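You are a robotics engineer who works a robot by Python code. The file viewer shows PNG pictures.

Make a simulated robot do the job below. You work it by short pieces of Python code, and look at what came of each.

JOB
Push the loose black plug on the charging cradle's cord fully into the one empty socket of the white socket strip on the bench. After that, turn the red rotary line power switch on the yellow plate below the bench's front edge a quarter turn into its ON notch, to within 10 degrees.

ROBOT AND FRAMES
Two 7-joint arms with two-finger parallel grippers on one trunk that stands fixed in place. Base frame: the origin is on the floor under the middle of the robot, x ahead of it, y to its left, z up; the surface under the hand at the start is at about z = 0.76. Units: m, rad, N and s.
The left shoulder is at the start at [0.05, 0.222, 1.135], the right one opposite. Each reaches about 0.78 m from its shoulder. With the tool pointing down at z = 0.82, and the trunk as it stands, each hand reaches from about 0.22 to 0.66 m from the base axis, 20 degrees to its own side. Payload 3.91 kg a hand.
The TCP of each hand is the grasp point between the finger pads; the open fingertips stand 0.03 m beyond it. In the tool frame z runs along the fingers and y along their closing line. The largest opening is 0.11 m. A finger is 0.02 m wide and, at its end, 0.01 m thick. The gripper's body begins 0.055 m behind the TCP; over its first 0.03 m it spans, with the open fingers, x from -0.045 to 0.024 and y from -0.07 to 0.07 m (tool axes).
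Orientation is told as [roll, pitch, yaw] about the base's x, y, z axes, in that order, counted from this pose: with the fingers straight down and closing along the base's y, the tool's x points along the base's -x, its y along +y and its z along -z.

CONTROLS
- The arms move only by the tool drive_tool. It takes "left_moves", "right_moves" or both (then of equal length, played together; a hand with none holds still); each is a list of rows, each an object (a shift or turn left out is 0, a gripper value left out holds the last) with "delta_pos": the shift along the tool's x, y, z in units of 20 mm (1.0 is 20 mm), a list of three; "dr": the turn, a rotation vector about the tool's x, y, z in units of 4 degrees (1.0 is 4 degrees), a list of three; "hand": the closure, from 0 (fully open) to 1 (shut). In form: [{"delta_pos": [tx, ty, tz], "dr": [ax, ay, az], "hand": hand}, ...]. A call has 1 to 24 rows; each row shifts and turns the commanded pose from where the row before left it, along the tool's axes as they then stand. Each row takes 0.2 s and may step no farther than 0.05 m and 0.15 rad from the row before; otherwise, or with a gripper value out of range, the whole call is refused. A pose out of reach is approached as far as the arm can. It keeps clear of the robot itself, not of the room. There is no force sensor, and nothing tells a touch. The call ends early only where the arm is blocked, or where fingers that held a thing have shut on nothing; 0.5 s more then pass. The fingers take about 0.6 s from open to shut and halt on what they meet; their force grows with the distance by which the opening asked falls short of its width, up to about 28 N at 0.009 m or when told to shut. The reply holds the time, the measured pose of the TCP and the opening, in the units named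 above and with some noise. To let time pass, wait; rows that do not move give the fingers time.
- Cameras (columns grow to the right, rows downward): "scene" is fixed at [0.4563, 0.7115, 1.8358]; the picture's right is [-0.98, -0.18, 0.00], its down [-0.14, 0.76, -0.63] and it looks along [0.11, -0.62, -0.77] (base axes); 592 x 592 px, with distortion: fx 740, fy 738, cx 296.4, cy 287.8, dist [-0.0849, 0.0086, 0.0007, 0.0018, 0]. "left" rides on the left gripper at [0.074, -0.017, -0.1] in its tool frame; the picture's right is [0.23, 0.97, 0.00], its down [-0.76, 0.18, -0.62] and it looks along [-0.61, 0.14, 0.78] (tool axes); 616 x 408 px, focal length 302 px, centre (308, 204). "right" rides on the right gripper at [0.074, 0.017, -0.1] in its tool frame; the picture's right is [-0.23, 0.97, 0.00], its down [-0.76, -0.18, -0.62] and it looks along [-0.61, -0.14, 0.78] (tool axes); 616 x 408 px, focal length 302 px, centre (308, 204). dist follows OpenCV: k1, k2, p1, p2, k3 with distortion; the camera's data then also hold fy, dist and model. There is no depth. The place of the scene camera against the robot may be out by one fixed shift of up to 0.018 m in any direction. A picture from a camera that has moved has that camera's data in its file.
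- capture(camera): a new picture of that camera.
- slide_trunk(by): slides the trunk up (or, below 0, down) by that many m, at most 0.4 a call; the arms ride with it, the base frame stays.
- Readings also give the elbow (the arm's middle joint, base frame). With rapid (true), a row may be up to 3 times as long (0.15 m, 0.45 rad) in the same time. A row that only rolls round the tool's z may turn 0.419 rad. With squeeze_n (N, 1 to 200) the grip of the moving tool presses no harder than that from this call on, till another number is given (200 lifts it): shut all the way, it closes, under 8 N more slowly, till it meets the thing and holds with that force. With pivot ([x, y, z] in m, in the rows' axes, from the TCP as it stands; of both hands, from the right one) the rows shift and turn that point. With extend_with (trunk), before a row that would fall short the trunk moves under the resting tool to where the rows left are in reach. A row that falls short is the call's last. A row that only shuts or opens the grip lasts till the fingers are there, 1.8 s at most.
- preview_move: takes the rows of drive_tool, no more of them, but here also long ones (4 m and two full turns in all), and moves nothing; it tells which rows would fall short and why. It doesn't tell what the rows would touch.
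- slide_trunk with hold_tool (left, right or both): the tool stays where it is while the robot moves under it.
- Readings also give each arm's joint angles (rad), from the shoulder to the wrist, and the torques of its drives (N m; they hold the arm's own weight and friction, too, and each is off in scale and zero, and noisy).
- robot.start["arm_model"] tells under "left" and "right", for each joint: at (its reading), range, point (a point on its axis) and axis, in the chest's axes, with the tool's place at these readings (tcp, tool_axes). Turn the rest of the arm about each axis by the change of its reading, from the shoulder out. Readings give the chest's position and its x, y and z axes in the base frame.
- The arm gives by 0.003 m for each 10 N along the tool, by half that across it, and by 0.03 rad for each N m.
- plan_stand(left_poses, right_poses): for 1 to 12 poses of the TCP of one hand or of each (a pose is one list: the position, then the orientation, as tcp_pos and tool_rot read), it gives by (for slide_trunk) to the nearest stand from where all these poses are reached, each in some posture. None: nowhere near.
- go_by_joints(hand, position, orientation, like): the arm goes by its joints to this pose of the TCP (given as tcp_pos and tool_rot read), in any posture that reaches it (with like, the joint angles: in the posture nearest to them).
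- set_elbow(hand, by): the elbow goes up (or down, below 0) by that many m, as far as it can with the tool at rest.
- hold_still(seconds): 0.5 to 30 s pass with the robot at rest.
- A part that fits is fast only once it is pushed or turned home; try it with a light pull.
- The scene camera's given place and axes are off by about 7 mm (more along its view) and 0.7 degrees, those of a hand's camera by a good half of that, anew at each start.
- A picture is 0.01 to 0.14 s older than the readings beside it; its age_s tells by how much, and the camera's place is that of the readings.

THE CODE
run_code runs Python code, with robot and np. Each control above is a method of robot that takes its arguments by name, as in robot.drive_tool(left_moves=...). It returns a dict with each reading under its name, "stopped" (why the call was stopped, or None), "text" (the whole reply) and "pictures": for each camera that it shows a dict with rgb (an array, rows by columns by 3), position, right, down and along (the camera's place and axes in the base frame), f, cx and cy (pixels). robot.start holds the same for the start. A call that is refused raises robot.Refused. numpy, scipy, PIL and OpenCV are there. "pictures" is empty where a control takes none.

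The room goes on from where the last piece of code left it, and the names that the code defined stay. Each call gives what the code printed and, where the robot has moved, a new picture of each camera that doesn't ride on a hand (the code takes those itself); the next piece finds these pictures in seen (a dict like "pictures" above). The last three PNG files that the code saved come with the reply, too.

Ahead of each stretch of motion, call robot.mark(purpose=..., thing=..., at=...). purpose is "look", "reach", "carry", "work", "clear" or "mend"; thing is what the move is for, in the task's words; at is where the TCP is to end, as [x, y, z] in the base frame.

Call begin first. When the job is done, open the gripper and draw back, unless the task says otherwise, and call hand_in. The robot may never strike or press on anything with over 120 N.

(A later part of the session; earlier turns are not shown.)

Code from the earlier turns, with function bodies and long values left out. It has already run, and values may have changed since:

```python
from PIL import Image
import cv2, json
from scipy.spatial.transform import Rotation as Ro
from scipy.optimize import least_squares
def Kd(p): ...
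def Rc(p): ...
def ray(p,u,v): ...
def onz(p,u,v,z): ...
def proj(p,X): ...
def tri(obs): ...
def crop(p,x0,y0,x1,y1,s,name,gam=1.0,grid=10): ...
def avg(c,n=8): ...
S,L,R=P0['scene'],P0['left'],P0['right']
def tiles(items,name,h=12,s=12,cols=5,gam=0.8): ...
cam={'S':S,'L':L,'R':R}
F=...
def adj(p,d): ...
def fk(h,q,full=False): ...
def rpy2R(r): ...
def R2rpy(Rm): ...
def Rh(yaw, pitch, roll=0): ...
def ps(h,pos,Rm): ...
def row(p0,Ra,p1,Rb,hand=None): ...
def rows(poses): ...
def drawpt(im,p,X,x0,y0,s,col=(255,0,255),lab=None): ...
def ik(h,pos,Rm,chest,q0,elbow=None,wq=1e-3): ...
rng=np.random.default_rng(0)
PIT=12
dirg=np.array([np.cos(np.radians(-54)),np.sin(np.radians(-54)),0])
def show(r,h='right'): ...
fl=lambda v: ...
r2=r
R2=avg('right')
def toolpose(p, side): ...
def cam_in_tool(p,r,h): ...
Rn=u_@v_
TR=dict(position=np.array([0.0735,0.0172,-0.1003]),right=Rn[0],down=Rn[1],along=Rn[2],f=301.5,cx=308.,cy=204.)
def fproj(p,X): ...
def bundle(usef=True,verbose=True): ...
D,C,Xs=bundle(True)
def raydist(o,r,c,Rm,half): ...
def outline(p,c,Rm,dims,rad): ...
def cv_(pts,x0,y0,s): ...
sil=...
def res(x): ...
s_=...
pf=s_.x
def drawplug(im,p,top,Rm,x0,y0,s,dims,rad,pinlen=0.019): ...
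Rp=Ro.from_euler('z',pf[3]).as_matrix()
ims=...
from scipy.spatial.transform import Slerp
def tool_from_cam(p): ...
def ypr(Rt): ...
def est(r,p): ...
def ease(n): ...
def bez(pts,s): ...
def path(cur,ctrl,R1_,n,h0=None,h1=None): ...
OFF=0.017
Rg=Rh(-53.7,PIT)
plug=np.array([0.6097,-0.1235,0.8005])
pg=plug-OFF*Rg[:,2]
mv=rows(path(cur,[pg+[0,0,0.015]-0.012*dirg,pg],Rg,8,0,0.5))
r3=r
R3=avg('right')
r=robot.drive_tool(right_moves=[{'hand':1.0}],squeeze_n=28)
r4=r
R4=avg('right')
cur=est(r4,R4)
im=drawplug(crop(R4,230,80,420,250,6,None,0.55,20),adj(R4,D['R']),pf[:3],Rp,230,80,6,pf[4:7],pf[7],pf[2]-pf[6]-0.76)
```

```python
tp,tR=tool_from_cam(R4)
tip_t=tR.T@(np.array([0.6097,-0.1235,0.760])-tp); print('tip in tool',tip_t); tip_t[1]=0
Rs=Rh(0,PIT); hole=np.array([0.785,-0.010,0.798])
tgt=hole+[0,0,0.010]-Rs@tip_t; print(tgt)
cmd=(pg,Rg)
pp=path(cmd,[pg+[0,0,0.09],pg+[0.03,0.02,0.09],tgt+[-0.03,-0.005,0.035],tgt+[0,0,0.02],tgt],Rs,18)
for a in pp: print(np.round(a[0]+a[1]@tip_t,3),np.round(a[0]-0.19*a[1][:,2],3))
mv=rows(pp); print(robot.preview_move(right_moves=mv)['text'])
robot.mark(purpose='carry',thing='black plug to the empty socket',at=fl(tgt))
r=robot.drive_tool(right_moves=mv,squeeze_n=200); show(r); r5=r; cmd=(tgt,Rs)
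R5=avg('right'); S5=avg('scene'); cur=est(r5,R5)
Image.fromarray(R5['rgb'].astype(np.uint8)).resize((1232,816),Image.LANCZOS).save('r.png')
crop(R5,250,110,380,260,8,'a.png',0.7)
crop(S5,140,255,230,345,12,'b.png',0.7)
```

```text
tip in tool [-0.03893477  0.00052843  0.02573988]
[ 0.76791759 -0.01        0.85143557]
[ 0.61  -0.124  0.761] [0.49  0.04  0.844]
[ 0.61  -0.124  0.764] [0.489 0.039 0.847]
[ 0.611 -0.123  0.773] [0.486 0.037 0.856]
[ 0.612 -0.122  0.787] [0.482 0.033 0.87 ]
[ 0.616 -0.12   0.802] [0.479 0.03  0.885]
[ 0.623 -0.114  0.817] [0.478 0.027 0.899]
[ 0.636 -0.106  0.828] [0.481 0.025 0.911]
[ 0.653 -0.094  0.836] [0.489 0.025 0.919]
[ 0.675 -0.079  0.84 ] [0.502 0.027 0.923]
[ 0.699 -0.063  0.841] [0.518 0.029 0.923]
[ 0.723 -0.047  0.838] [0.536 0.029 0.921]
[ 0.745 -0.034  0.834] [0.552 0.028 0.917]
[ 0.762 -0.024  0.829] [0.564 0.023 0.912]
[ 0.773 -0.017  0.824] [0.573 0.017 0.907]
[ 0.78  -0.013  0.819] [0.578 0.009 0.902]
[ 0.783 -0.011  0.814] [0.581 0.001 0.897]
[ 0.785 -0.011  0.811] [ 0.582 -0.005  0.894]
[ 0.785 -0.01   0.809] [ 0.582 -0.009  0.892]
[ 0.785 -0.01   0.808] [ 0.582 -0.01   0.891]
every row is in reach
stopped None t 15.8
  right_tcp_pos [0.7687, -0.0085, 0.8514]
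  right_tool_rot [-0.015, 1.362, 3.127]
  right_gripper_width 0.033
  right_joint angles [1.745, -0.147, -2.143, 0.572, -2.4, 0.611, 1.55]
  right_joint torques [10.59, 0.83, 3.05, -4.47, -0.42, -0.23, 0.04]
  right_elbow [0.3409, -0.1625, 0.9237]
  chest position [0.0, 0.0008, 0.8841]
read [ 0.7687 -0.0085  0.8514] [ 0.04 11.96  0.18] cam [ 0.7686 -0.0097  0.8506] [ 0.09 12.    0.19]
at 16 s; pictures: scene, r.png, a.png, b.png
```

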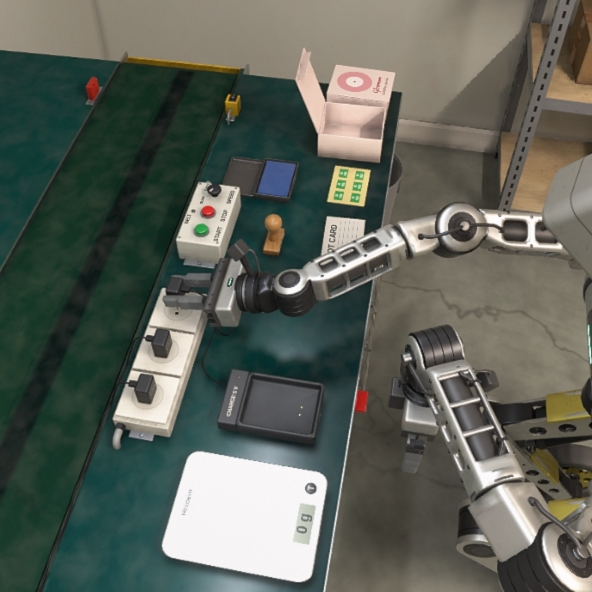

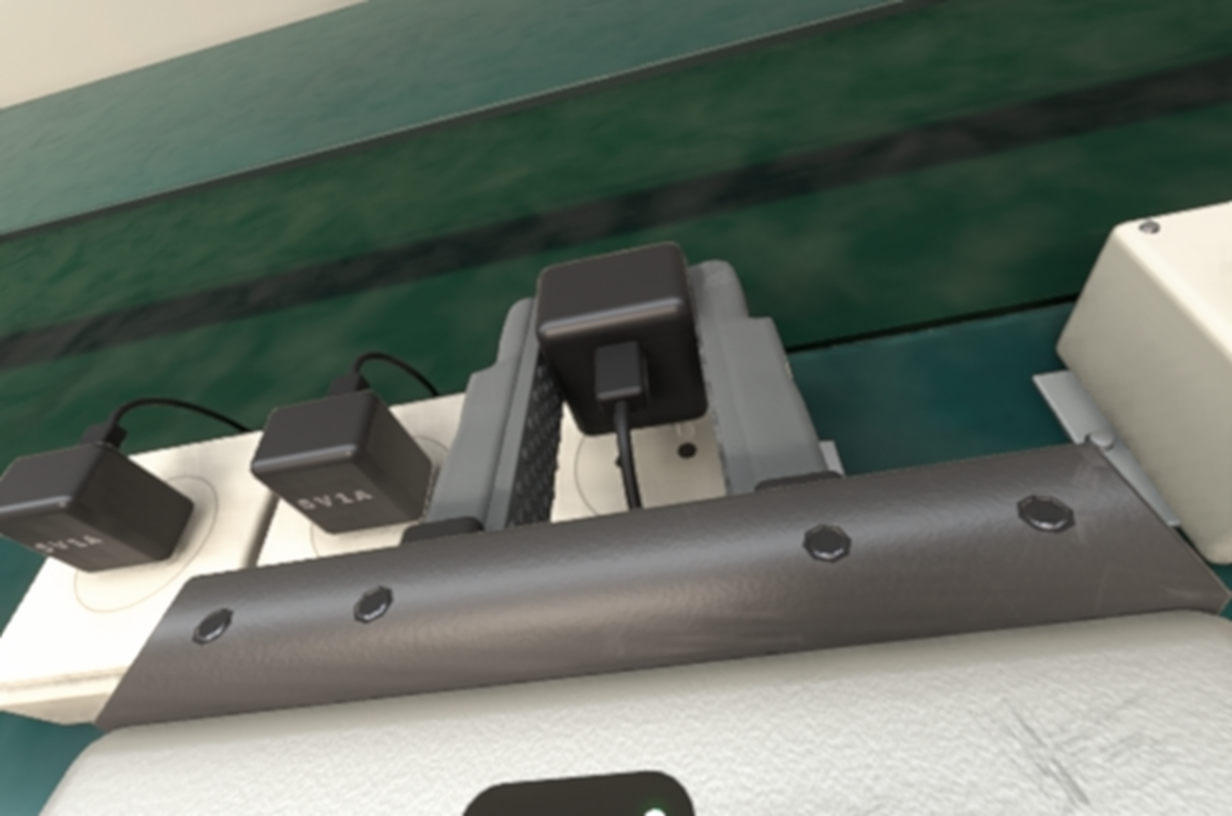

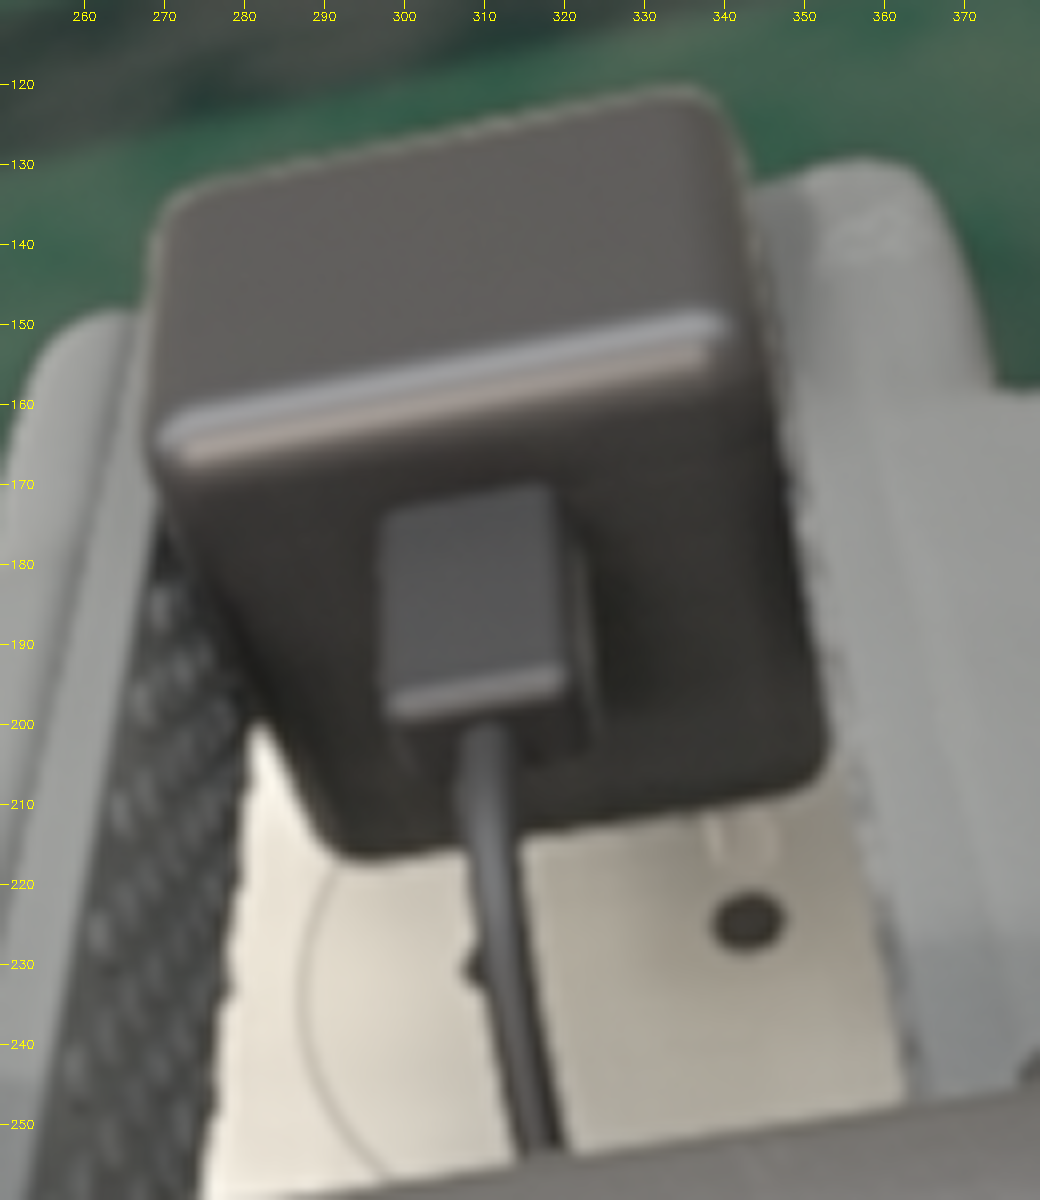

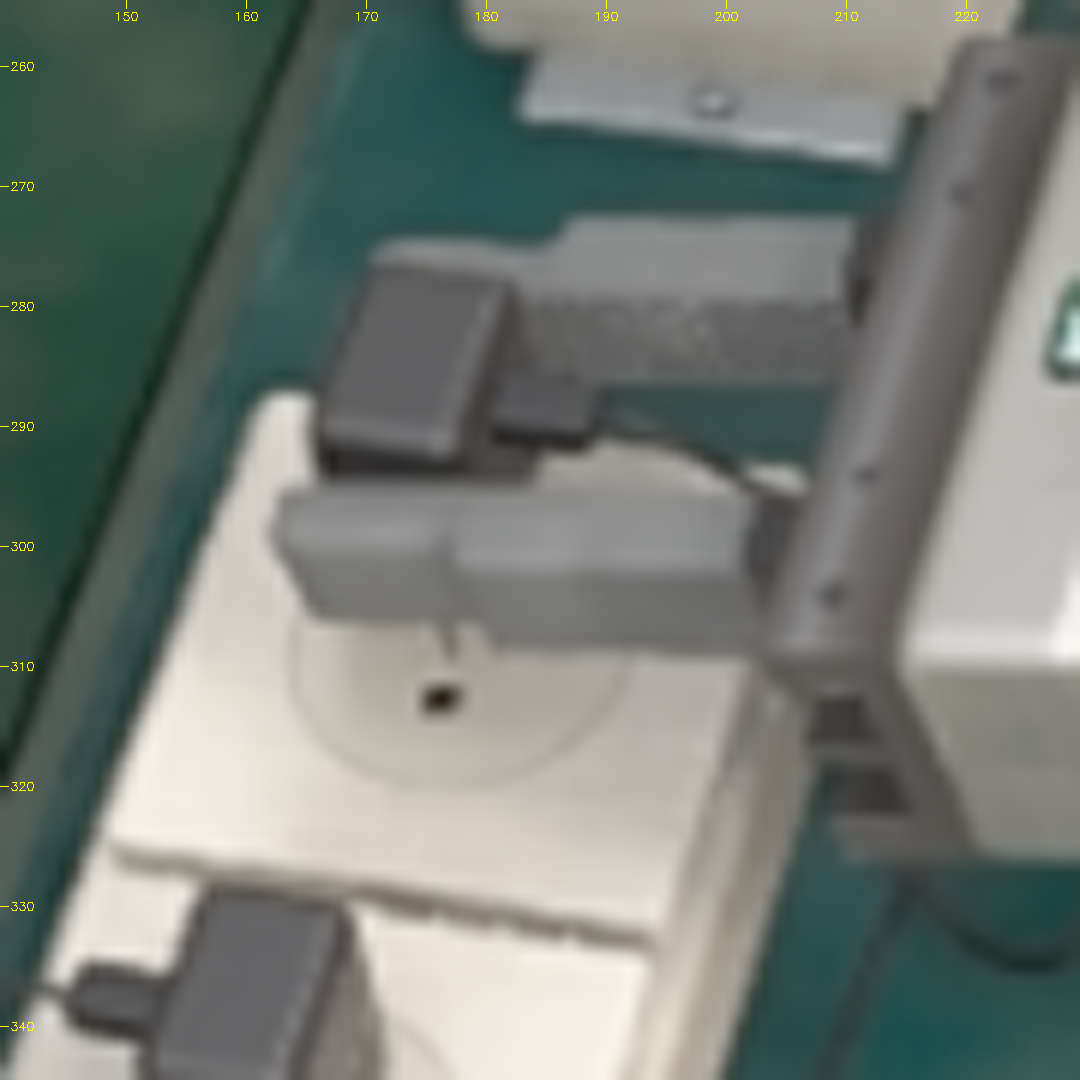

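```python
def blob(p,u,v,h=7):
    g=p['rgb'].mean(2); x0,y0=int(round(u))-h,int(round(v))-h; w=g[y0:y0+2*h+1,x0:x0+2*h+1]
    th=(np.median(w)+w.min())/2; m=np.clip(th+10-w,0,20); yy,xx=np.mgrid[:2*h+1,:2*h+1]
    return (x0+(m*xx).sum()/m.sum(),y0+(m*yy).sum()/m.sum())
hb=blob(R5,343,224.7); print(hb, blob(S,179.2,304.1,4),blob(S,176.2,312.8,4),blob(R2,74.8,225.7),blob(R2,53.1,244.4))
C5=adj(R5,D['R']); tp,tR=tool_from_cam(R5)
print('pred',fproj(C5,np.array([Xs['h1'],Xs['h2']])),'hole on plane',onz(C5,*hb,0.7979))
cam['R5']=R5; F['h1']['R5']=hb
cam['R3']=R3; F['c1']['R3']=(445.7,163.7); F['c4']['R3']=(494.2,51); F['y1']['R3']=(500.3,27.7)
D,C,Xs=bundle(True)
up_t=tool_from_cam(R4)[1].T@np.array([0,0,1.])
def pins(tp,tR): return [tp+tR@(tip_t+[0,s*0.0095,0]) for s in (1,-1)]
print('pins',np.round(pins(tp,tR),4))
def ov(p,pc,x0,y0,w,s,tp,tR,gam=1.0):
    im=crop(p,x0,y0,x0+w,y0+w,s,None,gam)
    th=np.linspace(0,2*np.pi,30); circ=np.c_[np.cos(th),np.sin(th),0*th]
    def pl(X,col): cv2.polylines(im,[((fproj(pc,X)-[x0,y0]+.5)*s).astype(np.int32)],False,col,1)
    for a in pins(tp,tR):
        pl(a+0.002*circ,(255,0,255)); b=a.copy(); b[2]=Xs['h1'][2]; pl(b+0.002*circ,(0,255,0)); pl(np.array([a,a+0.019*tR@up_t]),(255,0,255))
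    return im
Image.fromarray(np.hstack([ov(R5,C['R5'],295,190,60,12,tp,tR),ov(S5,C['S'],162,294,30,24,tp,tR)])).save('a.png')
tiles([(k,R3,*F[k]['R3']) for k in ['c1','c4','y1']],'b.png',cols=3)
Rp0=tR@Rg.T@Rp
top=tp+tR@(tip_t+up_t*(pf[2]-0.76))
Image.fromarray(drawplug(crop(S5,150,265,200,320,16,None,0.7),C['S'],top,Rp0,150,265,16,pf[4:7],pf[7],pf[2]-pf[6]-0.76)).save('c.png')
```

```text
(np.float64(343.0953952000644), np.float64(224.82624876782876)) (np.float64(179.30448615972), np.float64(304.0353165765192)) (np.float64(176.19234622320175), np.float64(312.6535764375877)) (np.float64(74.64562428553283), np.float64(225.8051568652356)) (np.float64(53.19348312213822), np.float64(244.30774145458417))
pred [[346.50726481 226.20262221]
 [314.8359468  231.41867378]] hole on plane [ 0.78642812 -0.01764376  0.7979    ]
cost 41.1 n 96 bench 0.76 [ 0.0232 -0.0644  0.0247  0.045 ]
[[ 0.013   0.0134  0.0128  0.0091  0.0006  0.0033]
 [-0.0027 -0.0018  0.0018 -0.005  -0.0027  0.005 ]
 [-0.0026  0.0009 -0.0026  0.0058 -0.003   0.0075]]
sd [0.0002 0.0004 0.0004 0.0015 0.0012 0.0014 0.0008]
L [-0.0001 -0.      0.     -0.0004 -0.0002  0.0004]
R [-0.0003  0.     -0.0004  0.0004  0.001   0.0013]
R1 [-0.0001  0.0002  0.0001  0.001   0.0006 -0.0005]
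R2 [-0.0005 -0.0001 -0.0003 -0.0004  0.0002 -0.0004]
R5 [ 0.0008  0.0002 -0.0001  0.0004 -0.0014  0.    ]
R3 [-0.0004  0.0005  0.      0.0001  0.0006  0.0003]
h1 [ 0.7854 -0.0187  0.7979] [0.0009 0.0004 0.0009]
h2 [7.853e-01 3.000e-04 7.979e-01] [0.0009 0.0004 0.0009]
pins [[ 7.857e-01 -1.910e-02  8.071e-01]
 [ 7.857e-01 -1.000e-04  8.072e-01]]
at 16 s; pictures: a.png, b.png, c.png
```

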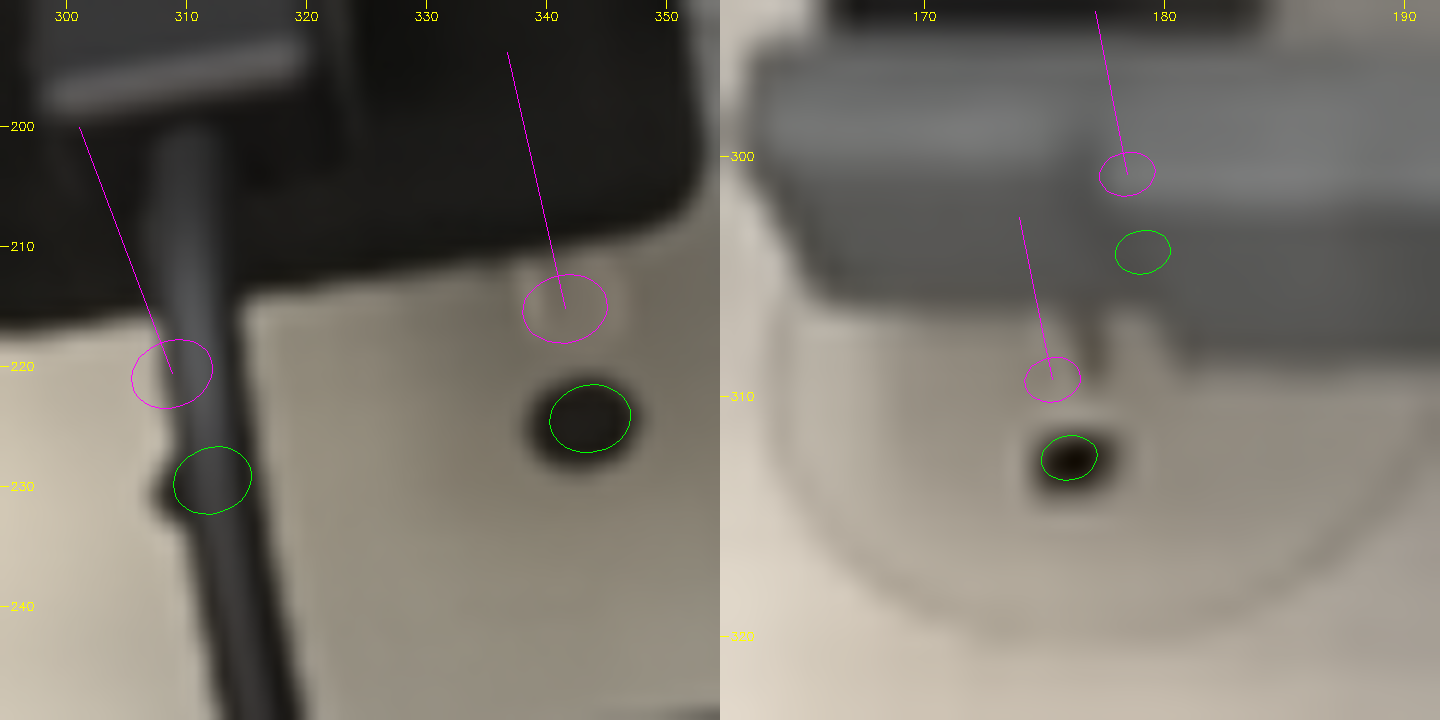

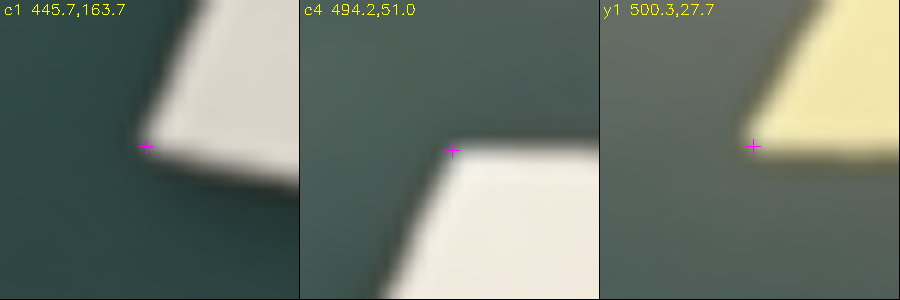

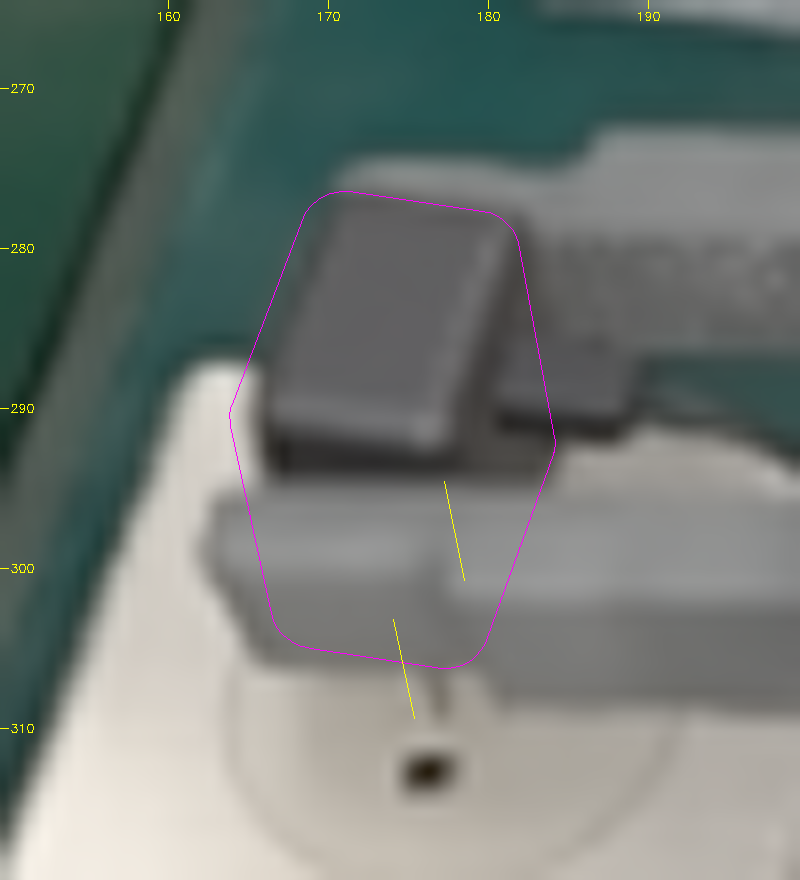

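```python
from scipy.ndimage import map_coordinates
def samp(p,uv): return map_coordinates(p['rgb'].mean(2),[uv[...,1],uv[...,0]],order=3,mode='nearest')
zt=Xs['h1'][2]; hc=(Xs['h1']+Xs['h2'])/2
th=np.radians(np.arange(0,360,6)); circ=np.c_[np.cos(th),np.sin(th),0*th]
def ovl(p,pc,x0,y0,x1,y1,s,gam=0.8,pitch=0.0895,rad=0.026):
    im=crop(p,x0,y0,x1,y1,s,None,gam,20)
    for i in range(3):
        c=hc+[0,pitch*i,0]; drawpt(im,pc,c+rad*circ,x0,y0,s,(0,160,255))
        if i: drawplug(im,pc,c+[0,0,0.0395],np.eye(3),x0,y0,s,np.array([0.022,0.033,0.0395]),0.0035,0)
    return im
Image.fromarray(ovl(R5,C['R5'],0,170,250,320,6)).save('a.png')
im=ovl(S5,C['S'],120,250,240,420,8)
drawpt(im,C['S'],[tp+tR@np.array([0.0232,y,-0.0644]) for y in(-.045,-.0247,.0247,.045)],120,250,8,(255,0,0))
Image.fromarray(im).save('b.png')
g=S5['rgb'].mean(2); np.set_printoptions(linewidth=200,suppress=True)
print(np.arange(171,183)); print(np.round(g[305:316,171:183]).astype(int))
```

```text
[171 172 173 174 175 176 177 178 179 180 181 182]
[[ 85  85  84  84  83  83  81  78  79  84  87  87]
 [ 88  88  88  87  90  82  78  84  84  83  86  87]
 [118 116 116 115 122  98  84 112 116  94  84  85]
 [134 133 131 128 133 117  83 113 125 108  86  87]
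 [139 137 135 130 126 128  94 118 128 124 109 114]
 [139 138 136 133 135 138 126 128 129 131 131 135]
 [143 141 140 140 140 139 136 134 133 134 135 137]
 [146 144 143 143  90  49  52  95 135 136 138 138]
 [147 146 147 143  59  17  37  95 137 137 137 138]
 [153 150 149 147  99  86  98 127 140 139 138 139]
 [158 156 154 154 148 147 147 147 145 143 142 143]]
at 16 s; pictures: a.png, b.png
```

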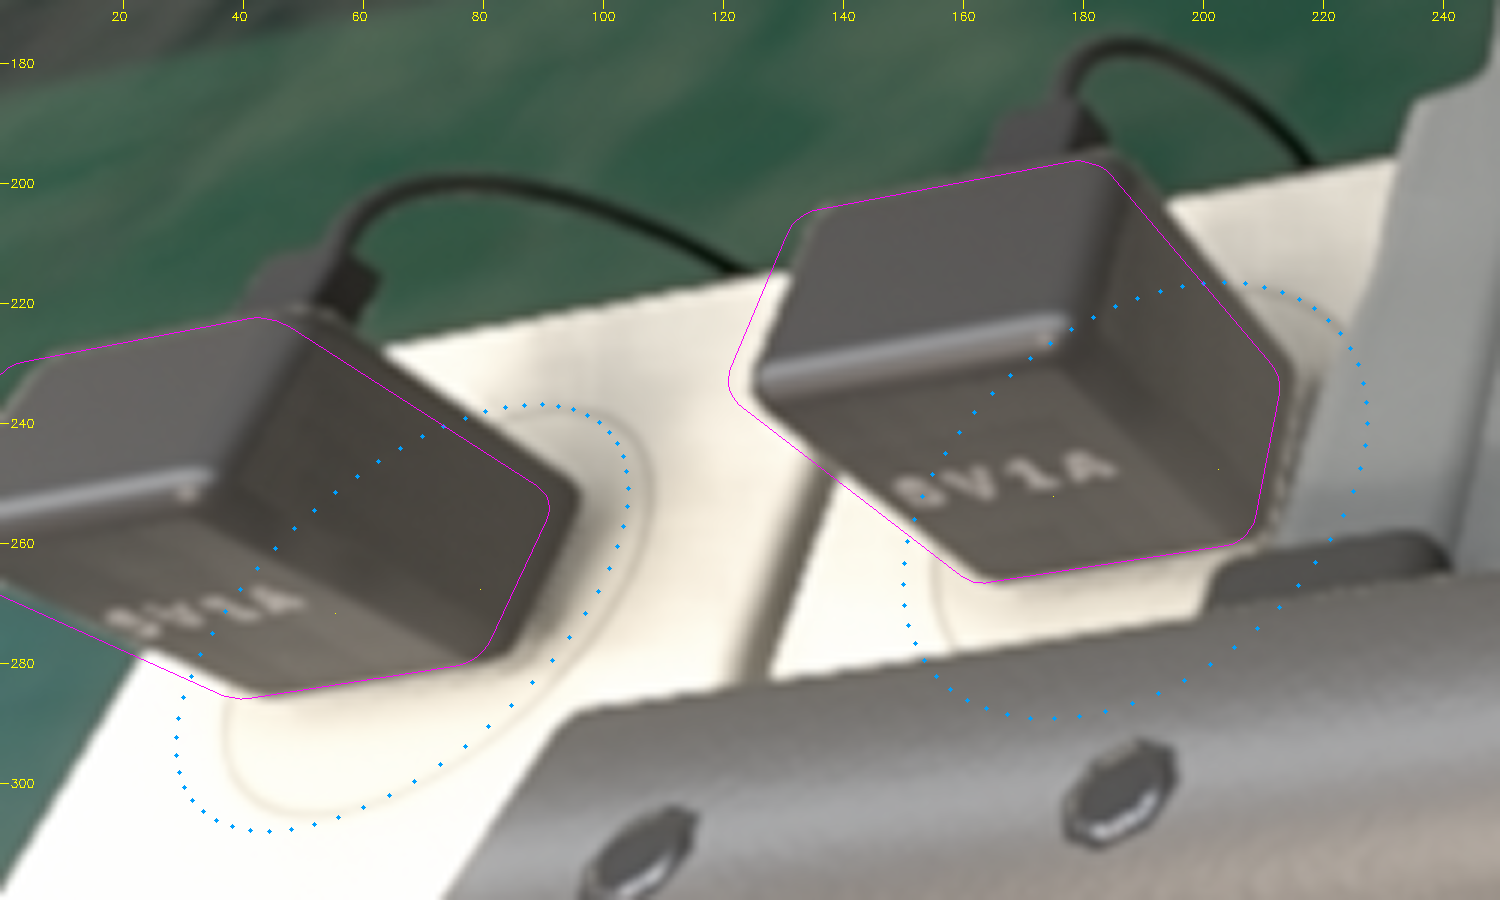

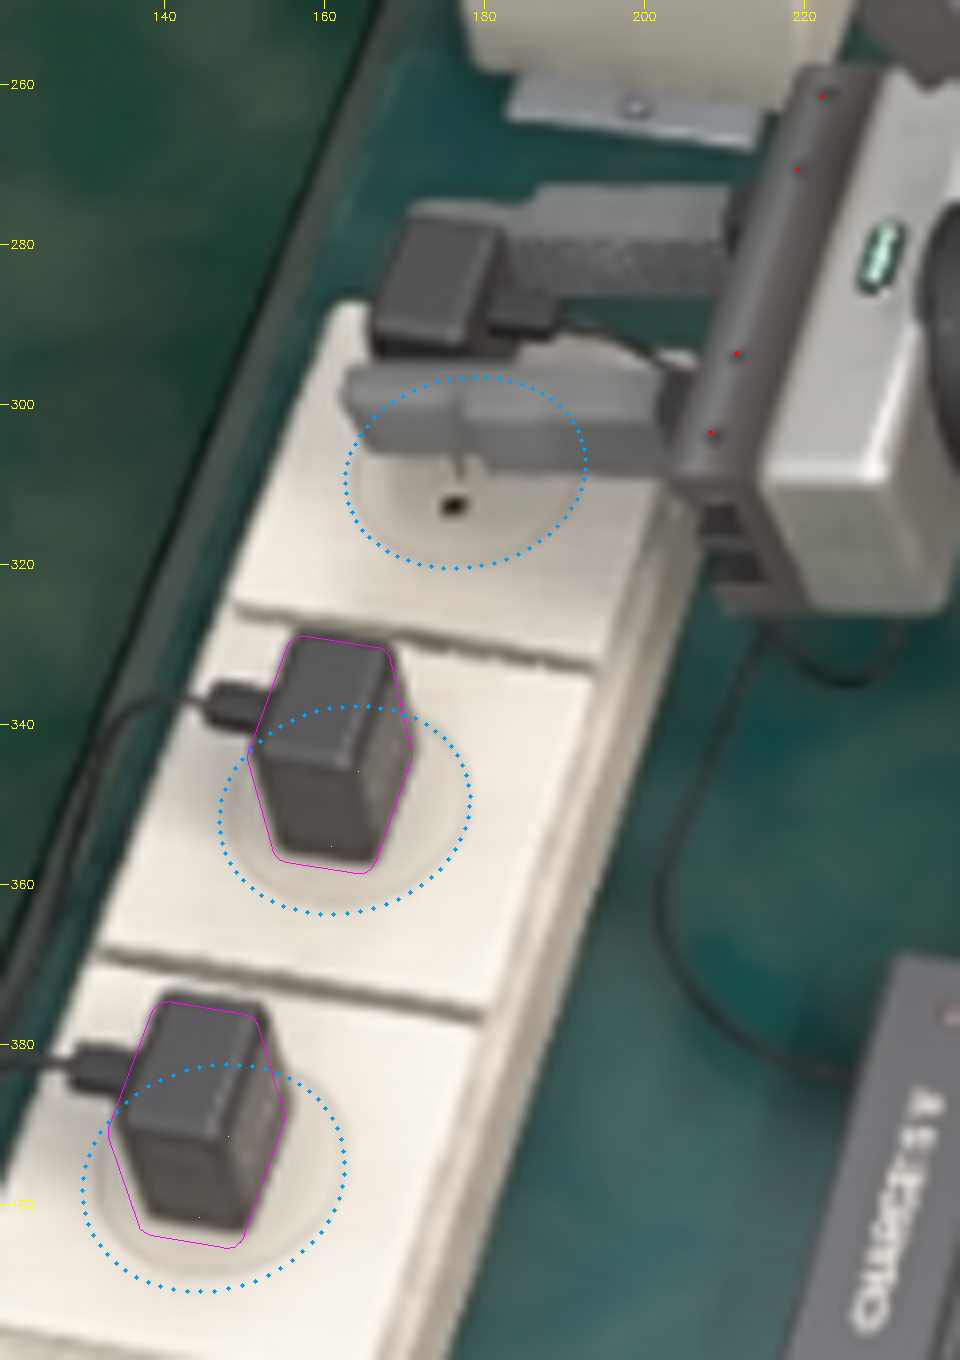

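```python
CS=C['S']; C5=C['R5']; TRa=adj(TR,D['R'])
def tool_from_adj(pc):
    Rt=Rc(pc).T@Rc(TRa); u_,_,v_=np.linalg.svd(Rt); Rt=u_@v_
    return pc['position']-Rt@TRa['position'],Rt
def rimpts(p,pc,c,rad,thr):
    uv=fproj(pc,c+rad*circ); tg=np.roll(uv,-1,0)-np.roll(uv,1,0); n=np.c_[tg[:,1],-tg[:,0]];n/=np.linalg.norm(n,axis=1)[:,None]
    out=[];ts=np.arange(-3.5,3.51,0.1)
    for a,b in zip(uv,n):
        g=samp(p,a+ts[:,None]*b)
        if g.min()<100 or np.ptp(g)>60: continue
        d=(g[:-30]+g[30:])/2-g[15:-15]; i=d.argmax()
        if d[i]>thr and 0<i<len(d)-1: out.append(a+ts[15+i]*b)
    return out
def edgepts(p,pc,c,Rm,dims,rad,step):
    h=outline(pc,c,Rm,dims,rad); h=np.vstack([h,h[:1]]); s=np.r_[0,np.cumsum(np.linalg.norm(np.diff(h,axis=0),axis=1))]
    f=lambda t:np.array([np.interp(t%s[-1],s,h[:,0]),np.interp(t%s[-1],s,h[:,1])])
    out=[];ts=np.arange(-3.5,3.51,0.05);cen=h.mean(0)
    for t in np.arange(0,s[-1],step):
        a=f(t);tg=f(t+1)-f(t-1);n=np.array([tg[1],-tg[0]]);n/=np.linalg.norm(n)
        if n@(a-cen)<0:n=-n
        if a[0]<4: continue
        g=samp(p,a+ts[:,None]*n); lo,hi_=g[:15].mean(),g[-15:].mean()
        if lo<75 and hi_>115:
            i=np.argmax(g>(lo+hi_)/2); out.append(a+ts[i]*n)
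    return out
dims0=np.array([0.022,0.033,0.039]);pit0=0.088
obsR=[(v,i,rimpts(p,pc,hc+[0,pit0*i,0],0.0245,3)) for v,p,pc in[('S',S,CS),('R',R5,C5)] for i in range(3)]
obsE=[(v,i,edgepts(p,pc,hc+[0,pit0*i,0.0195],np.eye(3),dims0,0.003,st_)) for v,p,pc,st_ in[('S',S5,CS,2),('R',R5,C5,5)] for i in (1,2)]
cen0=top-[0.001,0,0.0195]
obsE+=[('S',0,[q for q in edgepts(S5,CS,cen0,np.eye(3),dims0,0.003,1) if q[1]<295]),('R',0,[q for q in edgepts(R5,C5,cen0+[0.001,0,0],np.eye(3),dims0,0.003,3) if q[1]>200]+cv_([(260,174),(420,138),(620,92),(146,300),(143,400),(180,198),(715,100),(740,160),(700,815),(780,800)],250,110,8))]
print([(v,i,len(o)) for v,i,o in obsR+obsE])
scrS=[(222.8,261.0),(219.6,270.3),(211.6,293.9),(208.7,304.1)]
def model(x):
    return adj(C5,x[:6]),Ro.from_euler('z',x[6]).as_matrix()
def res(x,w_scr=1):
    Cc,Rz=model(x); cs={'S':CS,'R':Cc}; pitch,rad=x[7:9]; dims=x[9:12]; rr=x[12]; bias={'S':x[13],'R':x[14]}
    Rhd=Ro.from_rotvec(x[18:21]).as_matrix(); tipw=hc+x[15:18]; r=[]
    for v,i,o in obsR:
        for uv in o:
            X=onz(cs[v],*uv,zt); c=hc+Rz@[0,pitch*i,0]; r.append((np.linalg.norm(X-c)-rad)*cs[v]['f']/np.linalg.norm(X-cs[v]['position'])/0.35+(x[21] if v=='S' else 0))
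    for v,i,o in obsE:
        c,Rm=(hc+Rz@[0,pitch*i,dims[2]/2],Rz) if i else (tipw+Rhd@[0,0,0.019+dims[2]/2],Rhd)
        for uv in o:
            oo,d=ray(cs[v],*uv); r.append(((raydist(oo,d,c,Rm,dims/2-rr)-rr)*cs[v]['f']/np.linalg.norm(c-oo)+bias[v])/0.3)
    r+=list((fproj(Cc,hc+Rz@[0,-0.0095,0])[0]-hb)/0.08)
    t_,R_=tool_from_adj(Cc)
    for y,uv in zip((.045,.0247,-.0247,-.045),scrS): r+=list(w_scr*(fproj(CS,t_+R_@np.array([0.0232,y,-0.0644]))[0]-uv)/0.5)
    r+=list(x[:3]/0.003)+list(x[3:6]/0.004)+list(x[18:21]/0.006)+list(x[13:15]/0.3)
    return np.array(r)
x0_=np.r_[np.zeros(7),0.088,0.0245,dims0,0.003,0,0,0,0,0.01,0,0,0,0]
s_=least_squares(res,x0_,x_scale=np.r_[[1e-3]*13,.3,.3,[1e-3]*6,.3],loss='soft_l1'); x=s_.x
sd=np.sqrt(np.diag(np.linalg.pinv(s_.jac.T@s_.jac)))
print(s_.cost,len(s_.fun)); print('cam',np.round(x[:6],4),'yaw',x[6],'pitch,rad',np.round(x[7:9],4),'dims',np.round(x[9:13],4),'bias',np.round(x[13:15],2))
print('tip - hole (mm)',np.round(x[15:18]*1e3,2),'+-',np.round(sd[15:18]*1e3,2),'rot deg',np.round(np.degrees(x[18:21]),2))
fit5=x.copy()
```

```text
[('S', 0, 60), ('S', 1, 37), ('S', 2, 37), ('R', 0, 11), ('R', 1, 9), ('R', 2, 31), ('S', 1, 27), ('S', 2, 21), ('R', 1, 25), ('R', 2, 12), ('S', 0, 8), ('R', 0, 22)]
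57.75880110605408 321
cam [ 0.0005 -0.0003 -0.0012  0.0015  0.0036  0.0013] yaw 0.0036910826412603318 pitch,rad [0.088  0.0248] dims [0.0236 0.0335 0.0399 0.0041] bias [0.03 0.1 ]
tip - hole (mm) [-1.14 -1.43  9.63] +- [0.28 0.2  0.28] rot deg [ 0.04 -0.04 -0.22]
at 16 s; pictures: none, as the robot has not moved
```

```python
def shift(d,n,ctrl=None,Rnew=None,h=None,**kw):
    global cmd
    e=cmd[0]+np.array(d); Rnew=cmd[1] if Rnew is None else Rnew
    pp=path(cmd,([cmd[0]+np.array(c) for c in ctrl] if ctrl else [])+[e],Rnew,n,*(h or (None,None)))
    r=robot.drive_tool(right_moves=rows(pp),**kw); cmd=(e,Rnew); show(r); return r
robot.mark(purpose='work',thing='push the black plug into the empty socket',at=fl(cmd[0]+[0.0012,0.0012,-0.029]))
r6=shift([0.0012,0.0012,-0.0075],3,ctrl=[[0.0012,0.0012,-0.002]],Rnew=Rh(0.2,PIT))
R6=avg('right'); S6=avg('scene'); cur=est(r6,R6)
Image.fromarray(np.hstack([crop(R6,295,190,355,250,12,None),crop(S6,162,294,192,324,24,None)])).save('a.png')
print(blob(R6,343,218,6))
```

```text
stopped None t 16.6
  right_tcp_pos [0.7692, -0.0076, 0.844]
  right_tool_rot [-0.01, 1.362, 3.13]
  right_gripper_width 0.033
  right_joint angles [1.724, -0.159, -2.147, 0.55, -2.412, 0.604, 1.559]
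  right_joint torques [11.07, 1.4, 2.82, -3.95, -0.54, -0.09, 0.07]
  right_elbow [0.3408, -0.1592, 0.9212]
  chest position [0.0, 0.0008, 0.8841]
read [ 0.7692 -0.0076  0.844 ] [-0.08 11.96  0.12] cam [ 0.768  -0.0083  0.8435] [-0.05 11.93  0.12]
(np.float64(345.76276560698403), np.float64(219.01338329764454))
at 17 s; pictures: scene, a.png
```

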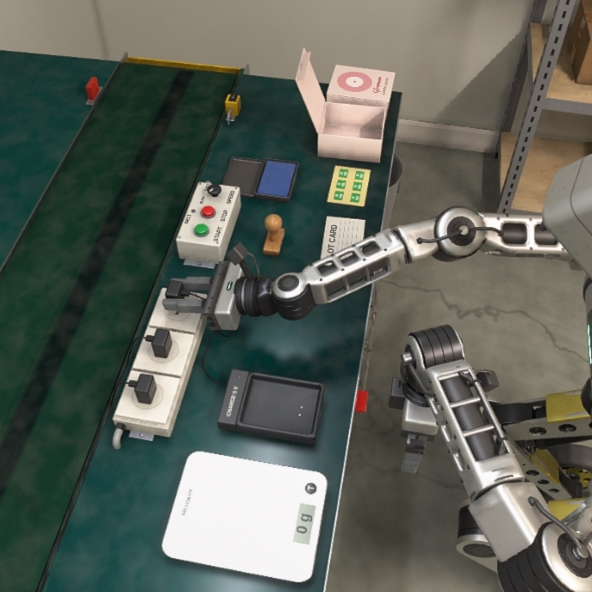

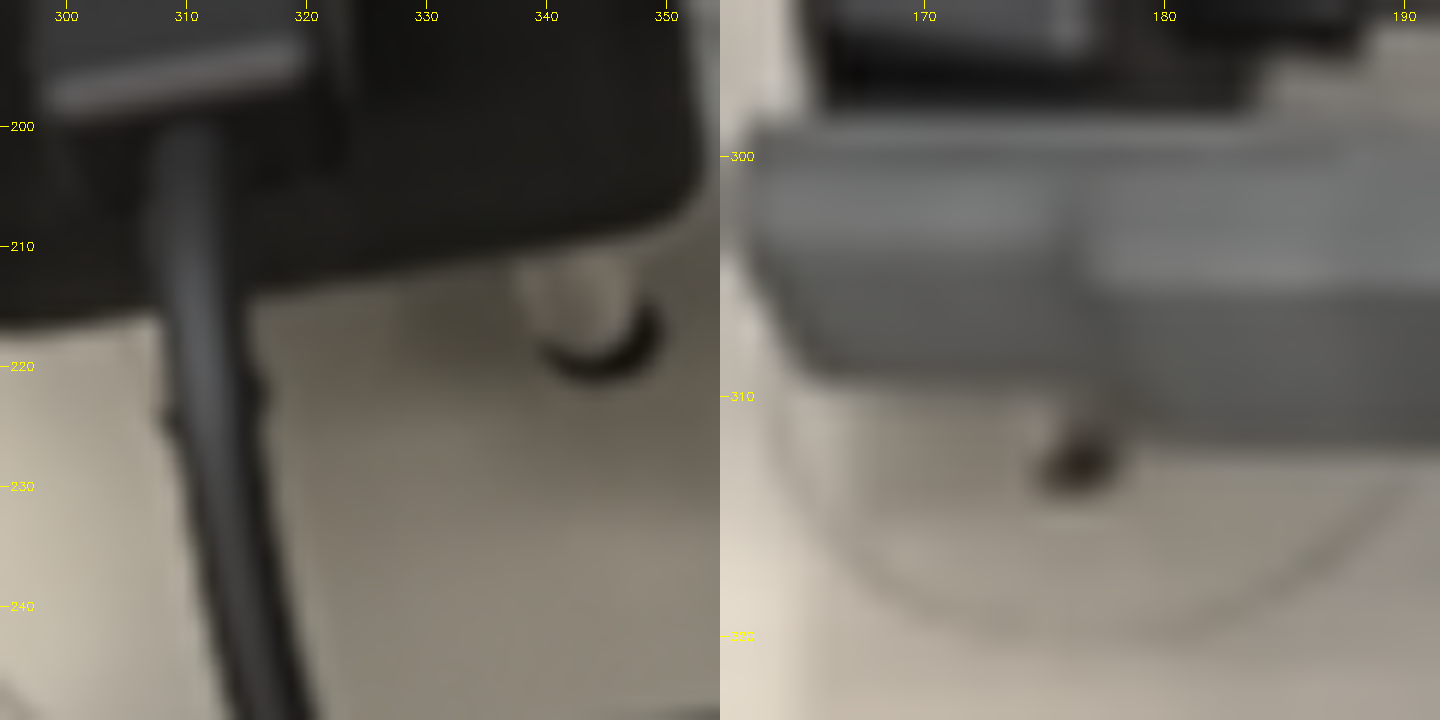

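```python
C5f,Rz5=model(fit5); dimsF=fit5[9:12]; rrF=fit5[12]
tip_c=Rc(C5f)@(hc+fit5[15:18]-C5f['position'])
def delta_between(a,b):  # adj-vector taking a to b
    return np.r_[Rc(a)@(b['position']-a['position']),Ro.from_matrix(Rc(b)@np.linalg.inv(Rc(a))).as_rotvec()]
d5=delta_between(R5,C5f)
def locate(p):
    pc=adj(p,d5)
    for it in range(2):
        oR=[(i,rimpts(p,pc,hc+Rz5@[0,0.088*i,0],fit5[8],3)) for i in range(3)]
        oE=[(i,edgepts(p,pc,hc+Rz5@[0,0.088*i,dimsF[2]/2],Rz5,dimsF,rrF,4)) for i in (1,2)]
        base=adj(p,d5)
        def f(x):
            c=adj(base,x); r=[]
            for i,o in oR:
                for uv in o:
                    X=onz(c,*uv,zt); r.append((np.linalg.norm(X-hc-Rz5@[0,0.088*i,0])-fit5[8])*301.5/np.linalg.norm(X-c['position'])/0.35)
            for i,o in oE:
                cc=hc+Rz5@[0,0.088*i,dimsF[2]/2]
                for uv in o:
                    oo,d=ray(c,*uv); r.append(((raydist(oo,d,cc,Rz5,dimsF/2-rrF)-rrF)*301.5/np.linalg.norm(cc-oo)+fit5[14])/0.3)
            return np.r_[r,x[:3]/0.002,x[3:]/0.003]
        s=least_squares(f,np.zeros(6),x_scale=1e-3,loss='soft_l1'); pc=adj(base,s.x)
    print('n',len(s.fun),'cost',round(s.cost,1),np.round(s.x,4),'tip-hole mm',np.round((pc['position']+np.linalg.inv(Rc(pc))@tip_c-hc)*1e3,2))
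    return pc
locate(R5); C6=locate(R6)
print('holes',fproj(C6,np.array([hc+Rz5@[0,s*0.0095,0] for s in(-1,1)])),'pins',fproj(C5f,np.array([hc+fit5[15:18]+[0,s*0.0095,0] for s in(-1,1)])))
g=R6['rgb'].mean(2); print('   ',np.arange(335,353)); 
for v in range(209,224): print(v,np.round(g[v,335:353]).astype(int))
```

```text
n 120 cost 10.1 [ 0.0001 -0.0001 -0.      0.0003  0.0003  0.0003] tip-hole mm [-1.09 -1.47  9.66]
n 133 cost 11.2 [-0.0001 -0.0009  0.0016  0.0022  0.002   0.0027] tip-hole mm [-0.32  0.41  1.75]
holes [[344.64767186 217.82433889]
 [312.10823731 223.19758353]] pins [[343.61258153 216.62647877]
 [310.81469445 222.03318288]]
    [335 336 337 338 339 340 341 342 343 344 345 346 347 348 349 350 351 352]
209 [25 26 26 25 26 27 28 30 34 38 43 49 55 64 72 81 86 85]
210 [28 30 33 36 39 43 49 57 65 72 77 81 84 88 88 85 83 81]
211 [ 43  46  54  63  67  70  75  84  94 100 101  97  93  87  83  80  79  79]
212 [ 62  62  69  83  88  86  87  95 100 105 106 103  94  83  78  78  78  79]
213 [ 68  67  74  89  95  90  88  92  96 101 107 106  95  81  78  78  78  78]
214 [ 68  68  73  86  92  89  86  89  92  98 105 107  91  72  73  79  79  78]
215 [ 69  69  71  78  88  88  85  86  89  94 103 106  85  56  58  75  79  79]
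216 [ 69  70  70  74  84  87  84  84  87  92 101 102  75  37  43  68  80  80]
217 [68 69 69 72 79 82 81 82 85 92 97 90 59 25 33 62 78 83]
218 [69 69 70 71 70 65 68 75 81 85 82 64 37 20 36 65 81 85]
219 [71 71 71 72 68 52 45 52 60 61 51 32 20 26 50 76 86 86]
220 [74 75 75 75 73 64 46 33 32 32 25 20 27 45 67 85 88 87]
221 [81 81 80 79 80 79 69 54 46 41 43 49 58 71 84 89 90 90]
222 [86 86 85 84 84 86 86 81 77 72 75 81 85 88 91 92 91 91]
223 [92 91 90 89 88 89 91 90 89 87 88 91 92 92 91 91 92 92]
at 17 s; pictures: none, as the robot has not moved
```

```python
r7=shift([0.00025,-0.0005,-0.008],4,ctrl=[[0.00025,-0.0005,-0.0005]])
R7=avg('right'); S7=avg('scene'); cur=est(r7,R7); C7=locate(R7)
Image.fromarray(np.hstack([crop(R7,250,110,370,250,6,None,0.7),crop(S7,150,270,206,326,15,None,0.7)])).save('a.png')
def slip(p,ref):
    a=ref['rgb'].mean(2).astype(np.float32);b=p['rgb'].mean(2).astype(np.float32)
    for nm,(x0,y0,x1,y1) in dict(top=(275,140,340,172),stub=(292,168,328,204)).items():
        A=cv2.resize(a[y0:y1,x0:x1],None,fx=5,fy=5,interpolation=cv2.INTER_CUBIC);B=cv2.resize(b[y0-15:y1+15,x0-8:x1+8],None,fx=5,fy=5,interpolation=cv2.INTER_CUBIC)
        m=cv2.matchTemplate(B,A,cv2.TM_CCOEFF_NORMED);_,mx,_,l=cv2.minMaxLoc(m); print(' slip px',nm,round(l[0]/5-8,1),round(l[1]/5-15,1),round(mx,2))
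slip(R7,R6)
```

```text
stopped None t 17.6
  right_tcp_pos [0.769, -0.0087, 0.8373]
  right_tool_rot [-0.015, 1.362, 3.127]
  right_gripper_width 0.033
  right_joint angles [1.712, -0.161, -2.15, 0.545, -2.426, 0.599, 1.573]
  right_joint torques [9.8, 1.14, 3.01, -3.97, -0.37, -0.2, 0.05]
  right_elbow [0.3408, -0.1583, 0.9114]
  chest position [-0.0002, 0.0008, 0.8841]
read [ 0.769  -0.0087  0.8373] [ 0.04 11.96  0.18] cam [ 0.7687 -0.0091  0.8376] [ 0.03 11.96  0.23]
n 145 cost 12.3 [-0.0003 -0.0003  0.0015  0.0013  0.0008  0.0023] tip-hole mm [-0.01 -0.13 -4.35]
 slip px top 0.0 0.0 1.0
 slip px stub 0.0 0.0 1.0
at 18 s; pictures: scene, a.png
```

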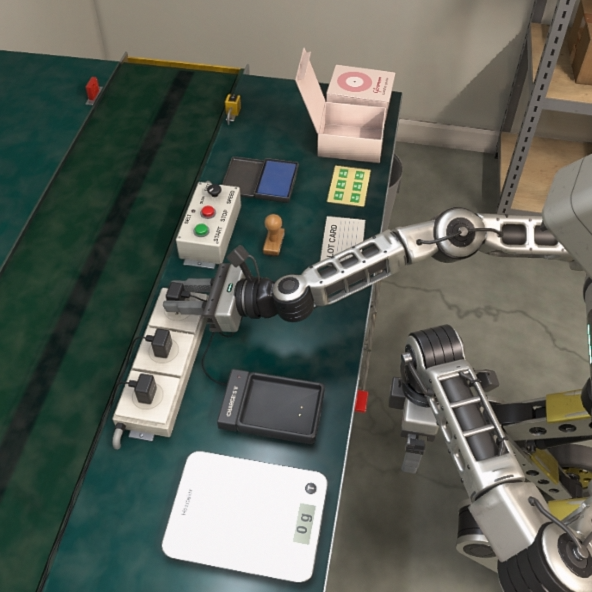

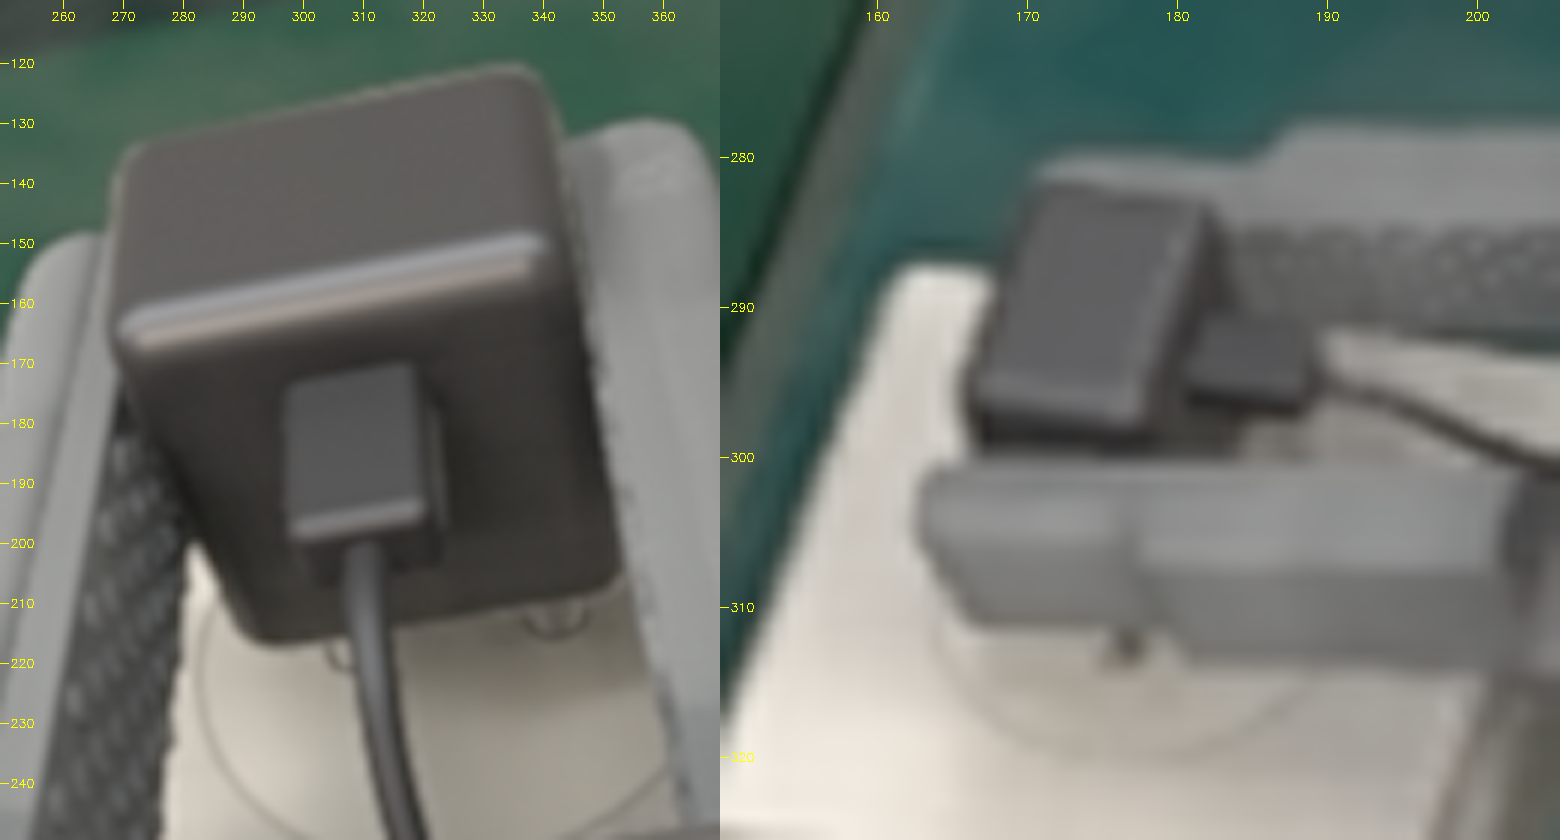

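```python
r8=shift([0,0,-0.017],6)
R8=avg('right'); S8=avg('scene'); cur=est(r8,R8); C8=locate(R8); slip(R8,R6); print('cmd',cmd[0])
Image.fromarray(np.hstack([crop(R8,250,110,370,250,6,None,0.7),crop(S8,150,270,206,326,15,None,0.7)])).save('a.png')
```

```text
stopped None t 19.0
  right_tcp_pos [0.7688, -0.0089, 0.8288]
  right_tool_rot [-0.008, 1.376, 3.134]
  right_gripper_width 0.033
  right_joint angles [1.691, -0.162, -2.162, 0.541, -2.48, 0.595, 1.627]
  right_joint torques [4.34, 1.0, 1.85, -1.67, 1.1, -0.12, 0.02]
  right_elbow [0.3398, -0.1573, 0.9097]
  chest position [-0.0011, -0.0011, 0.8859]
read [ 0.7688 -0.0089  0.8288] [ 0.03 11.16  0.09] cam [ 0.7679 -0.0083  0.828 ] [ 0.15 11.25  0.11]
n 152 cost 10.5 [ 0.0001 -0.0007  0.001   0.0003  0.0005  0.0014] tip-hole mm [ -0.14  -0.11 -13.1 ]
 slip px top -0.4 0.0 1.0
 slip px stub 0.0 0.0 1.0
cmd [ 0.76936759 -0.0093      0.81893557]
at 19 s; pictures: scene, a.png
```

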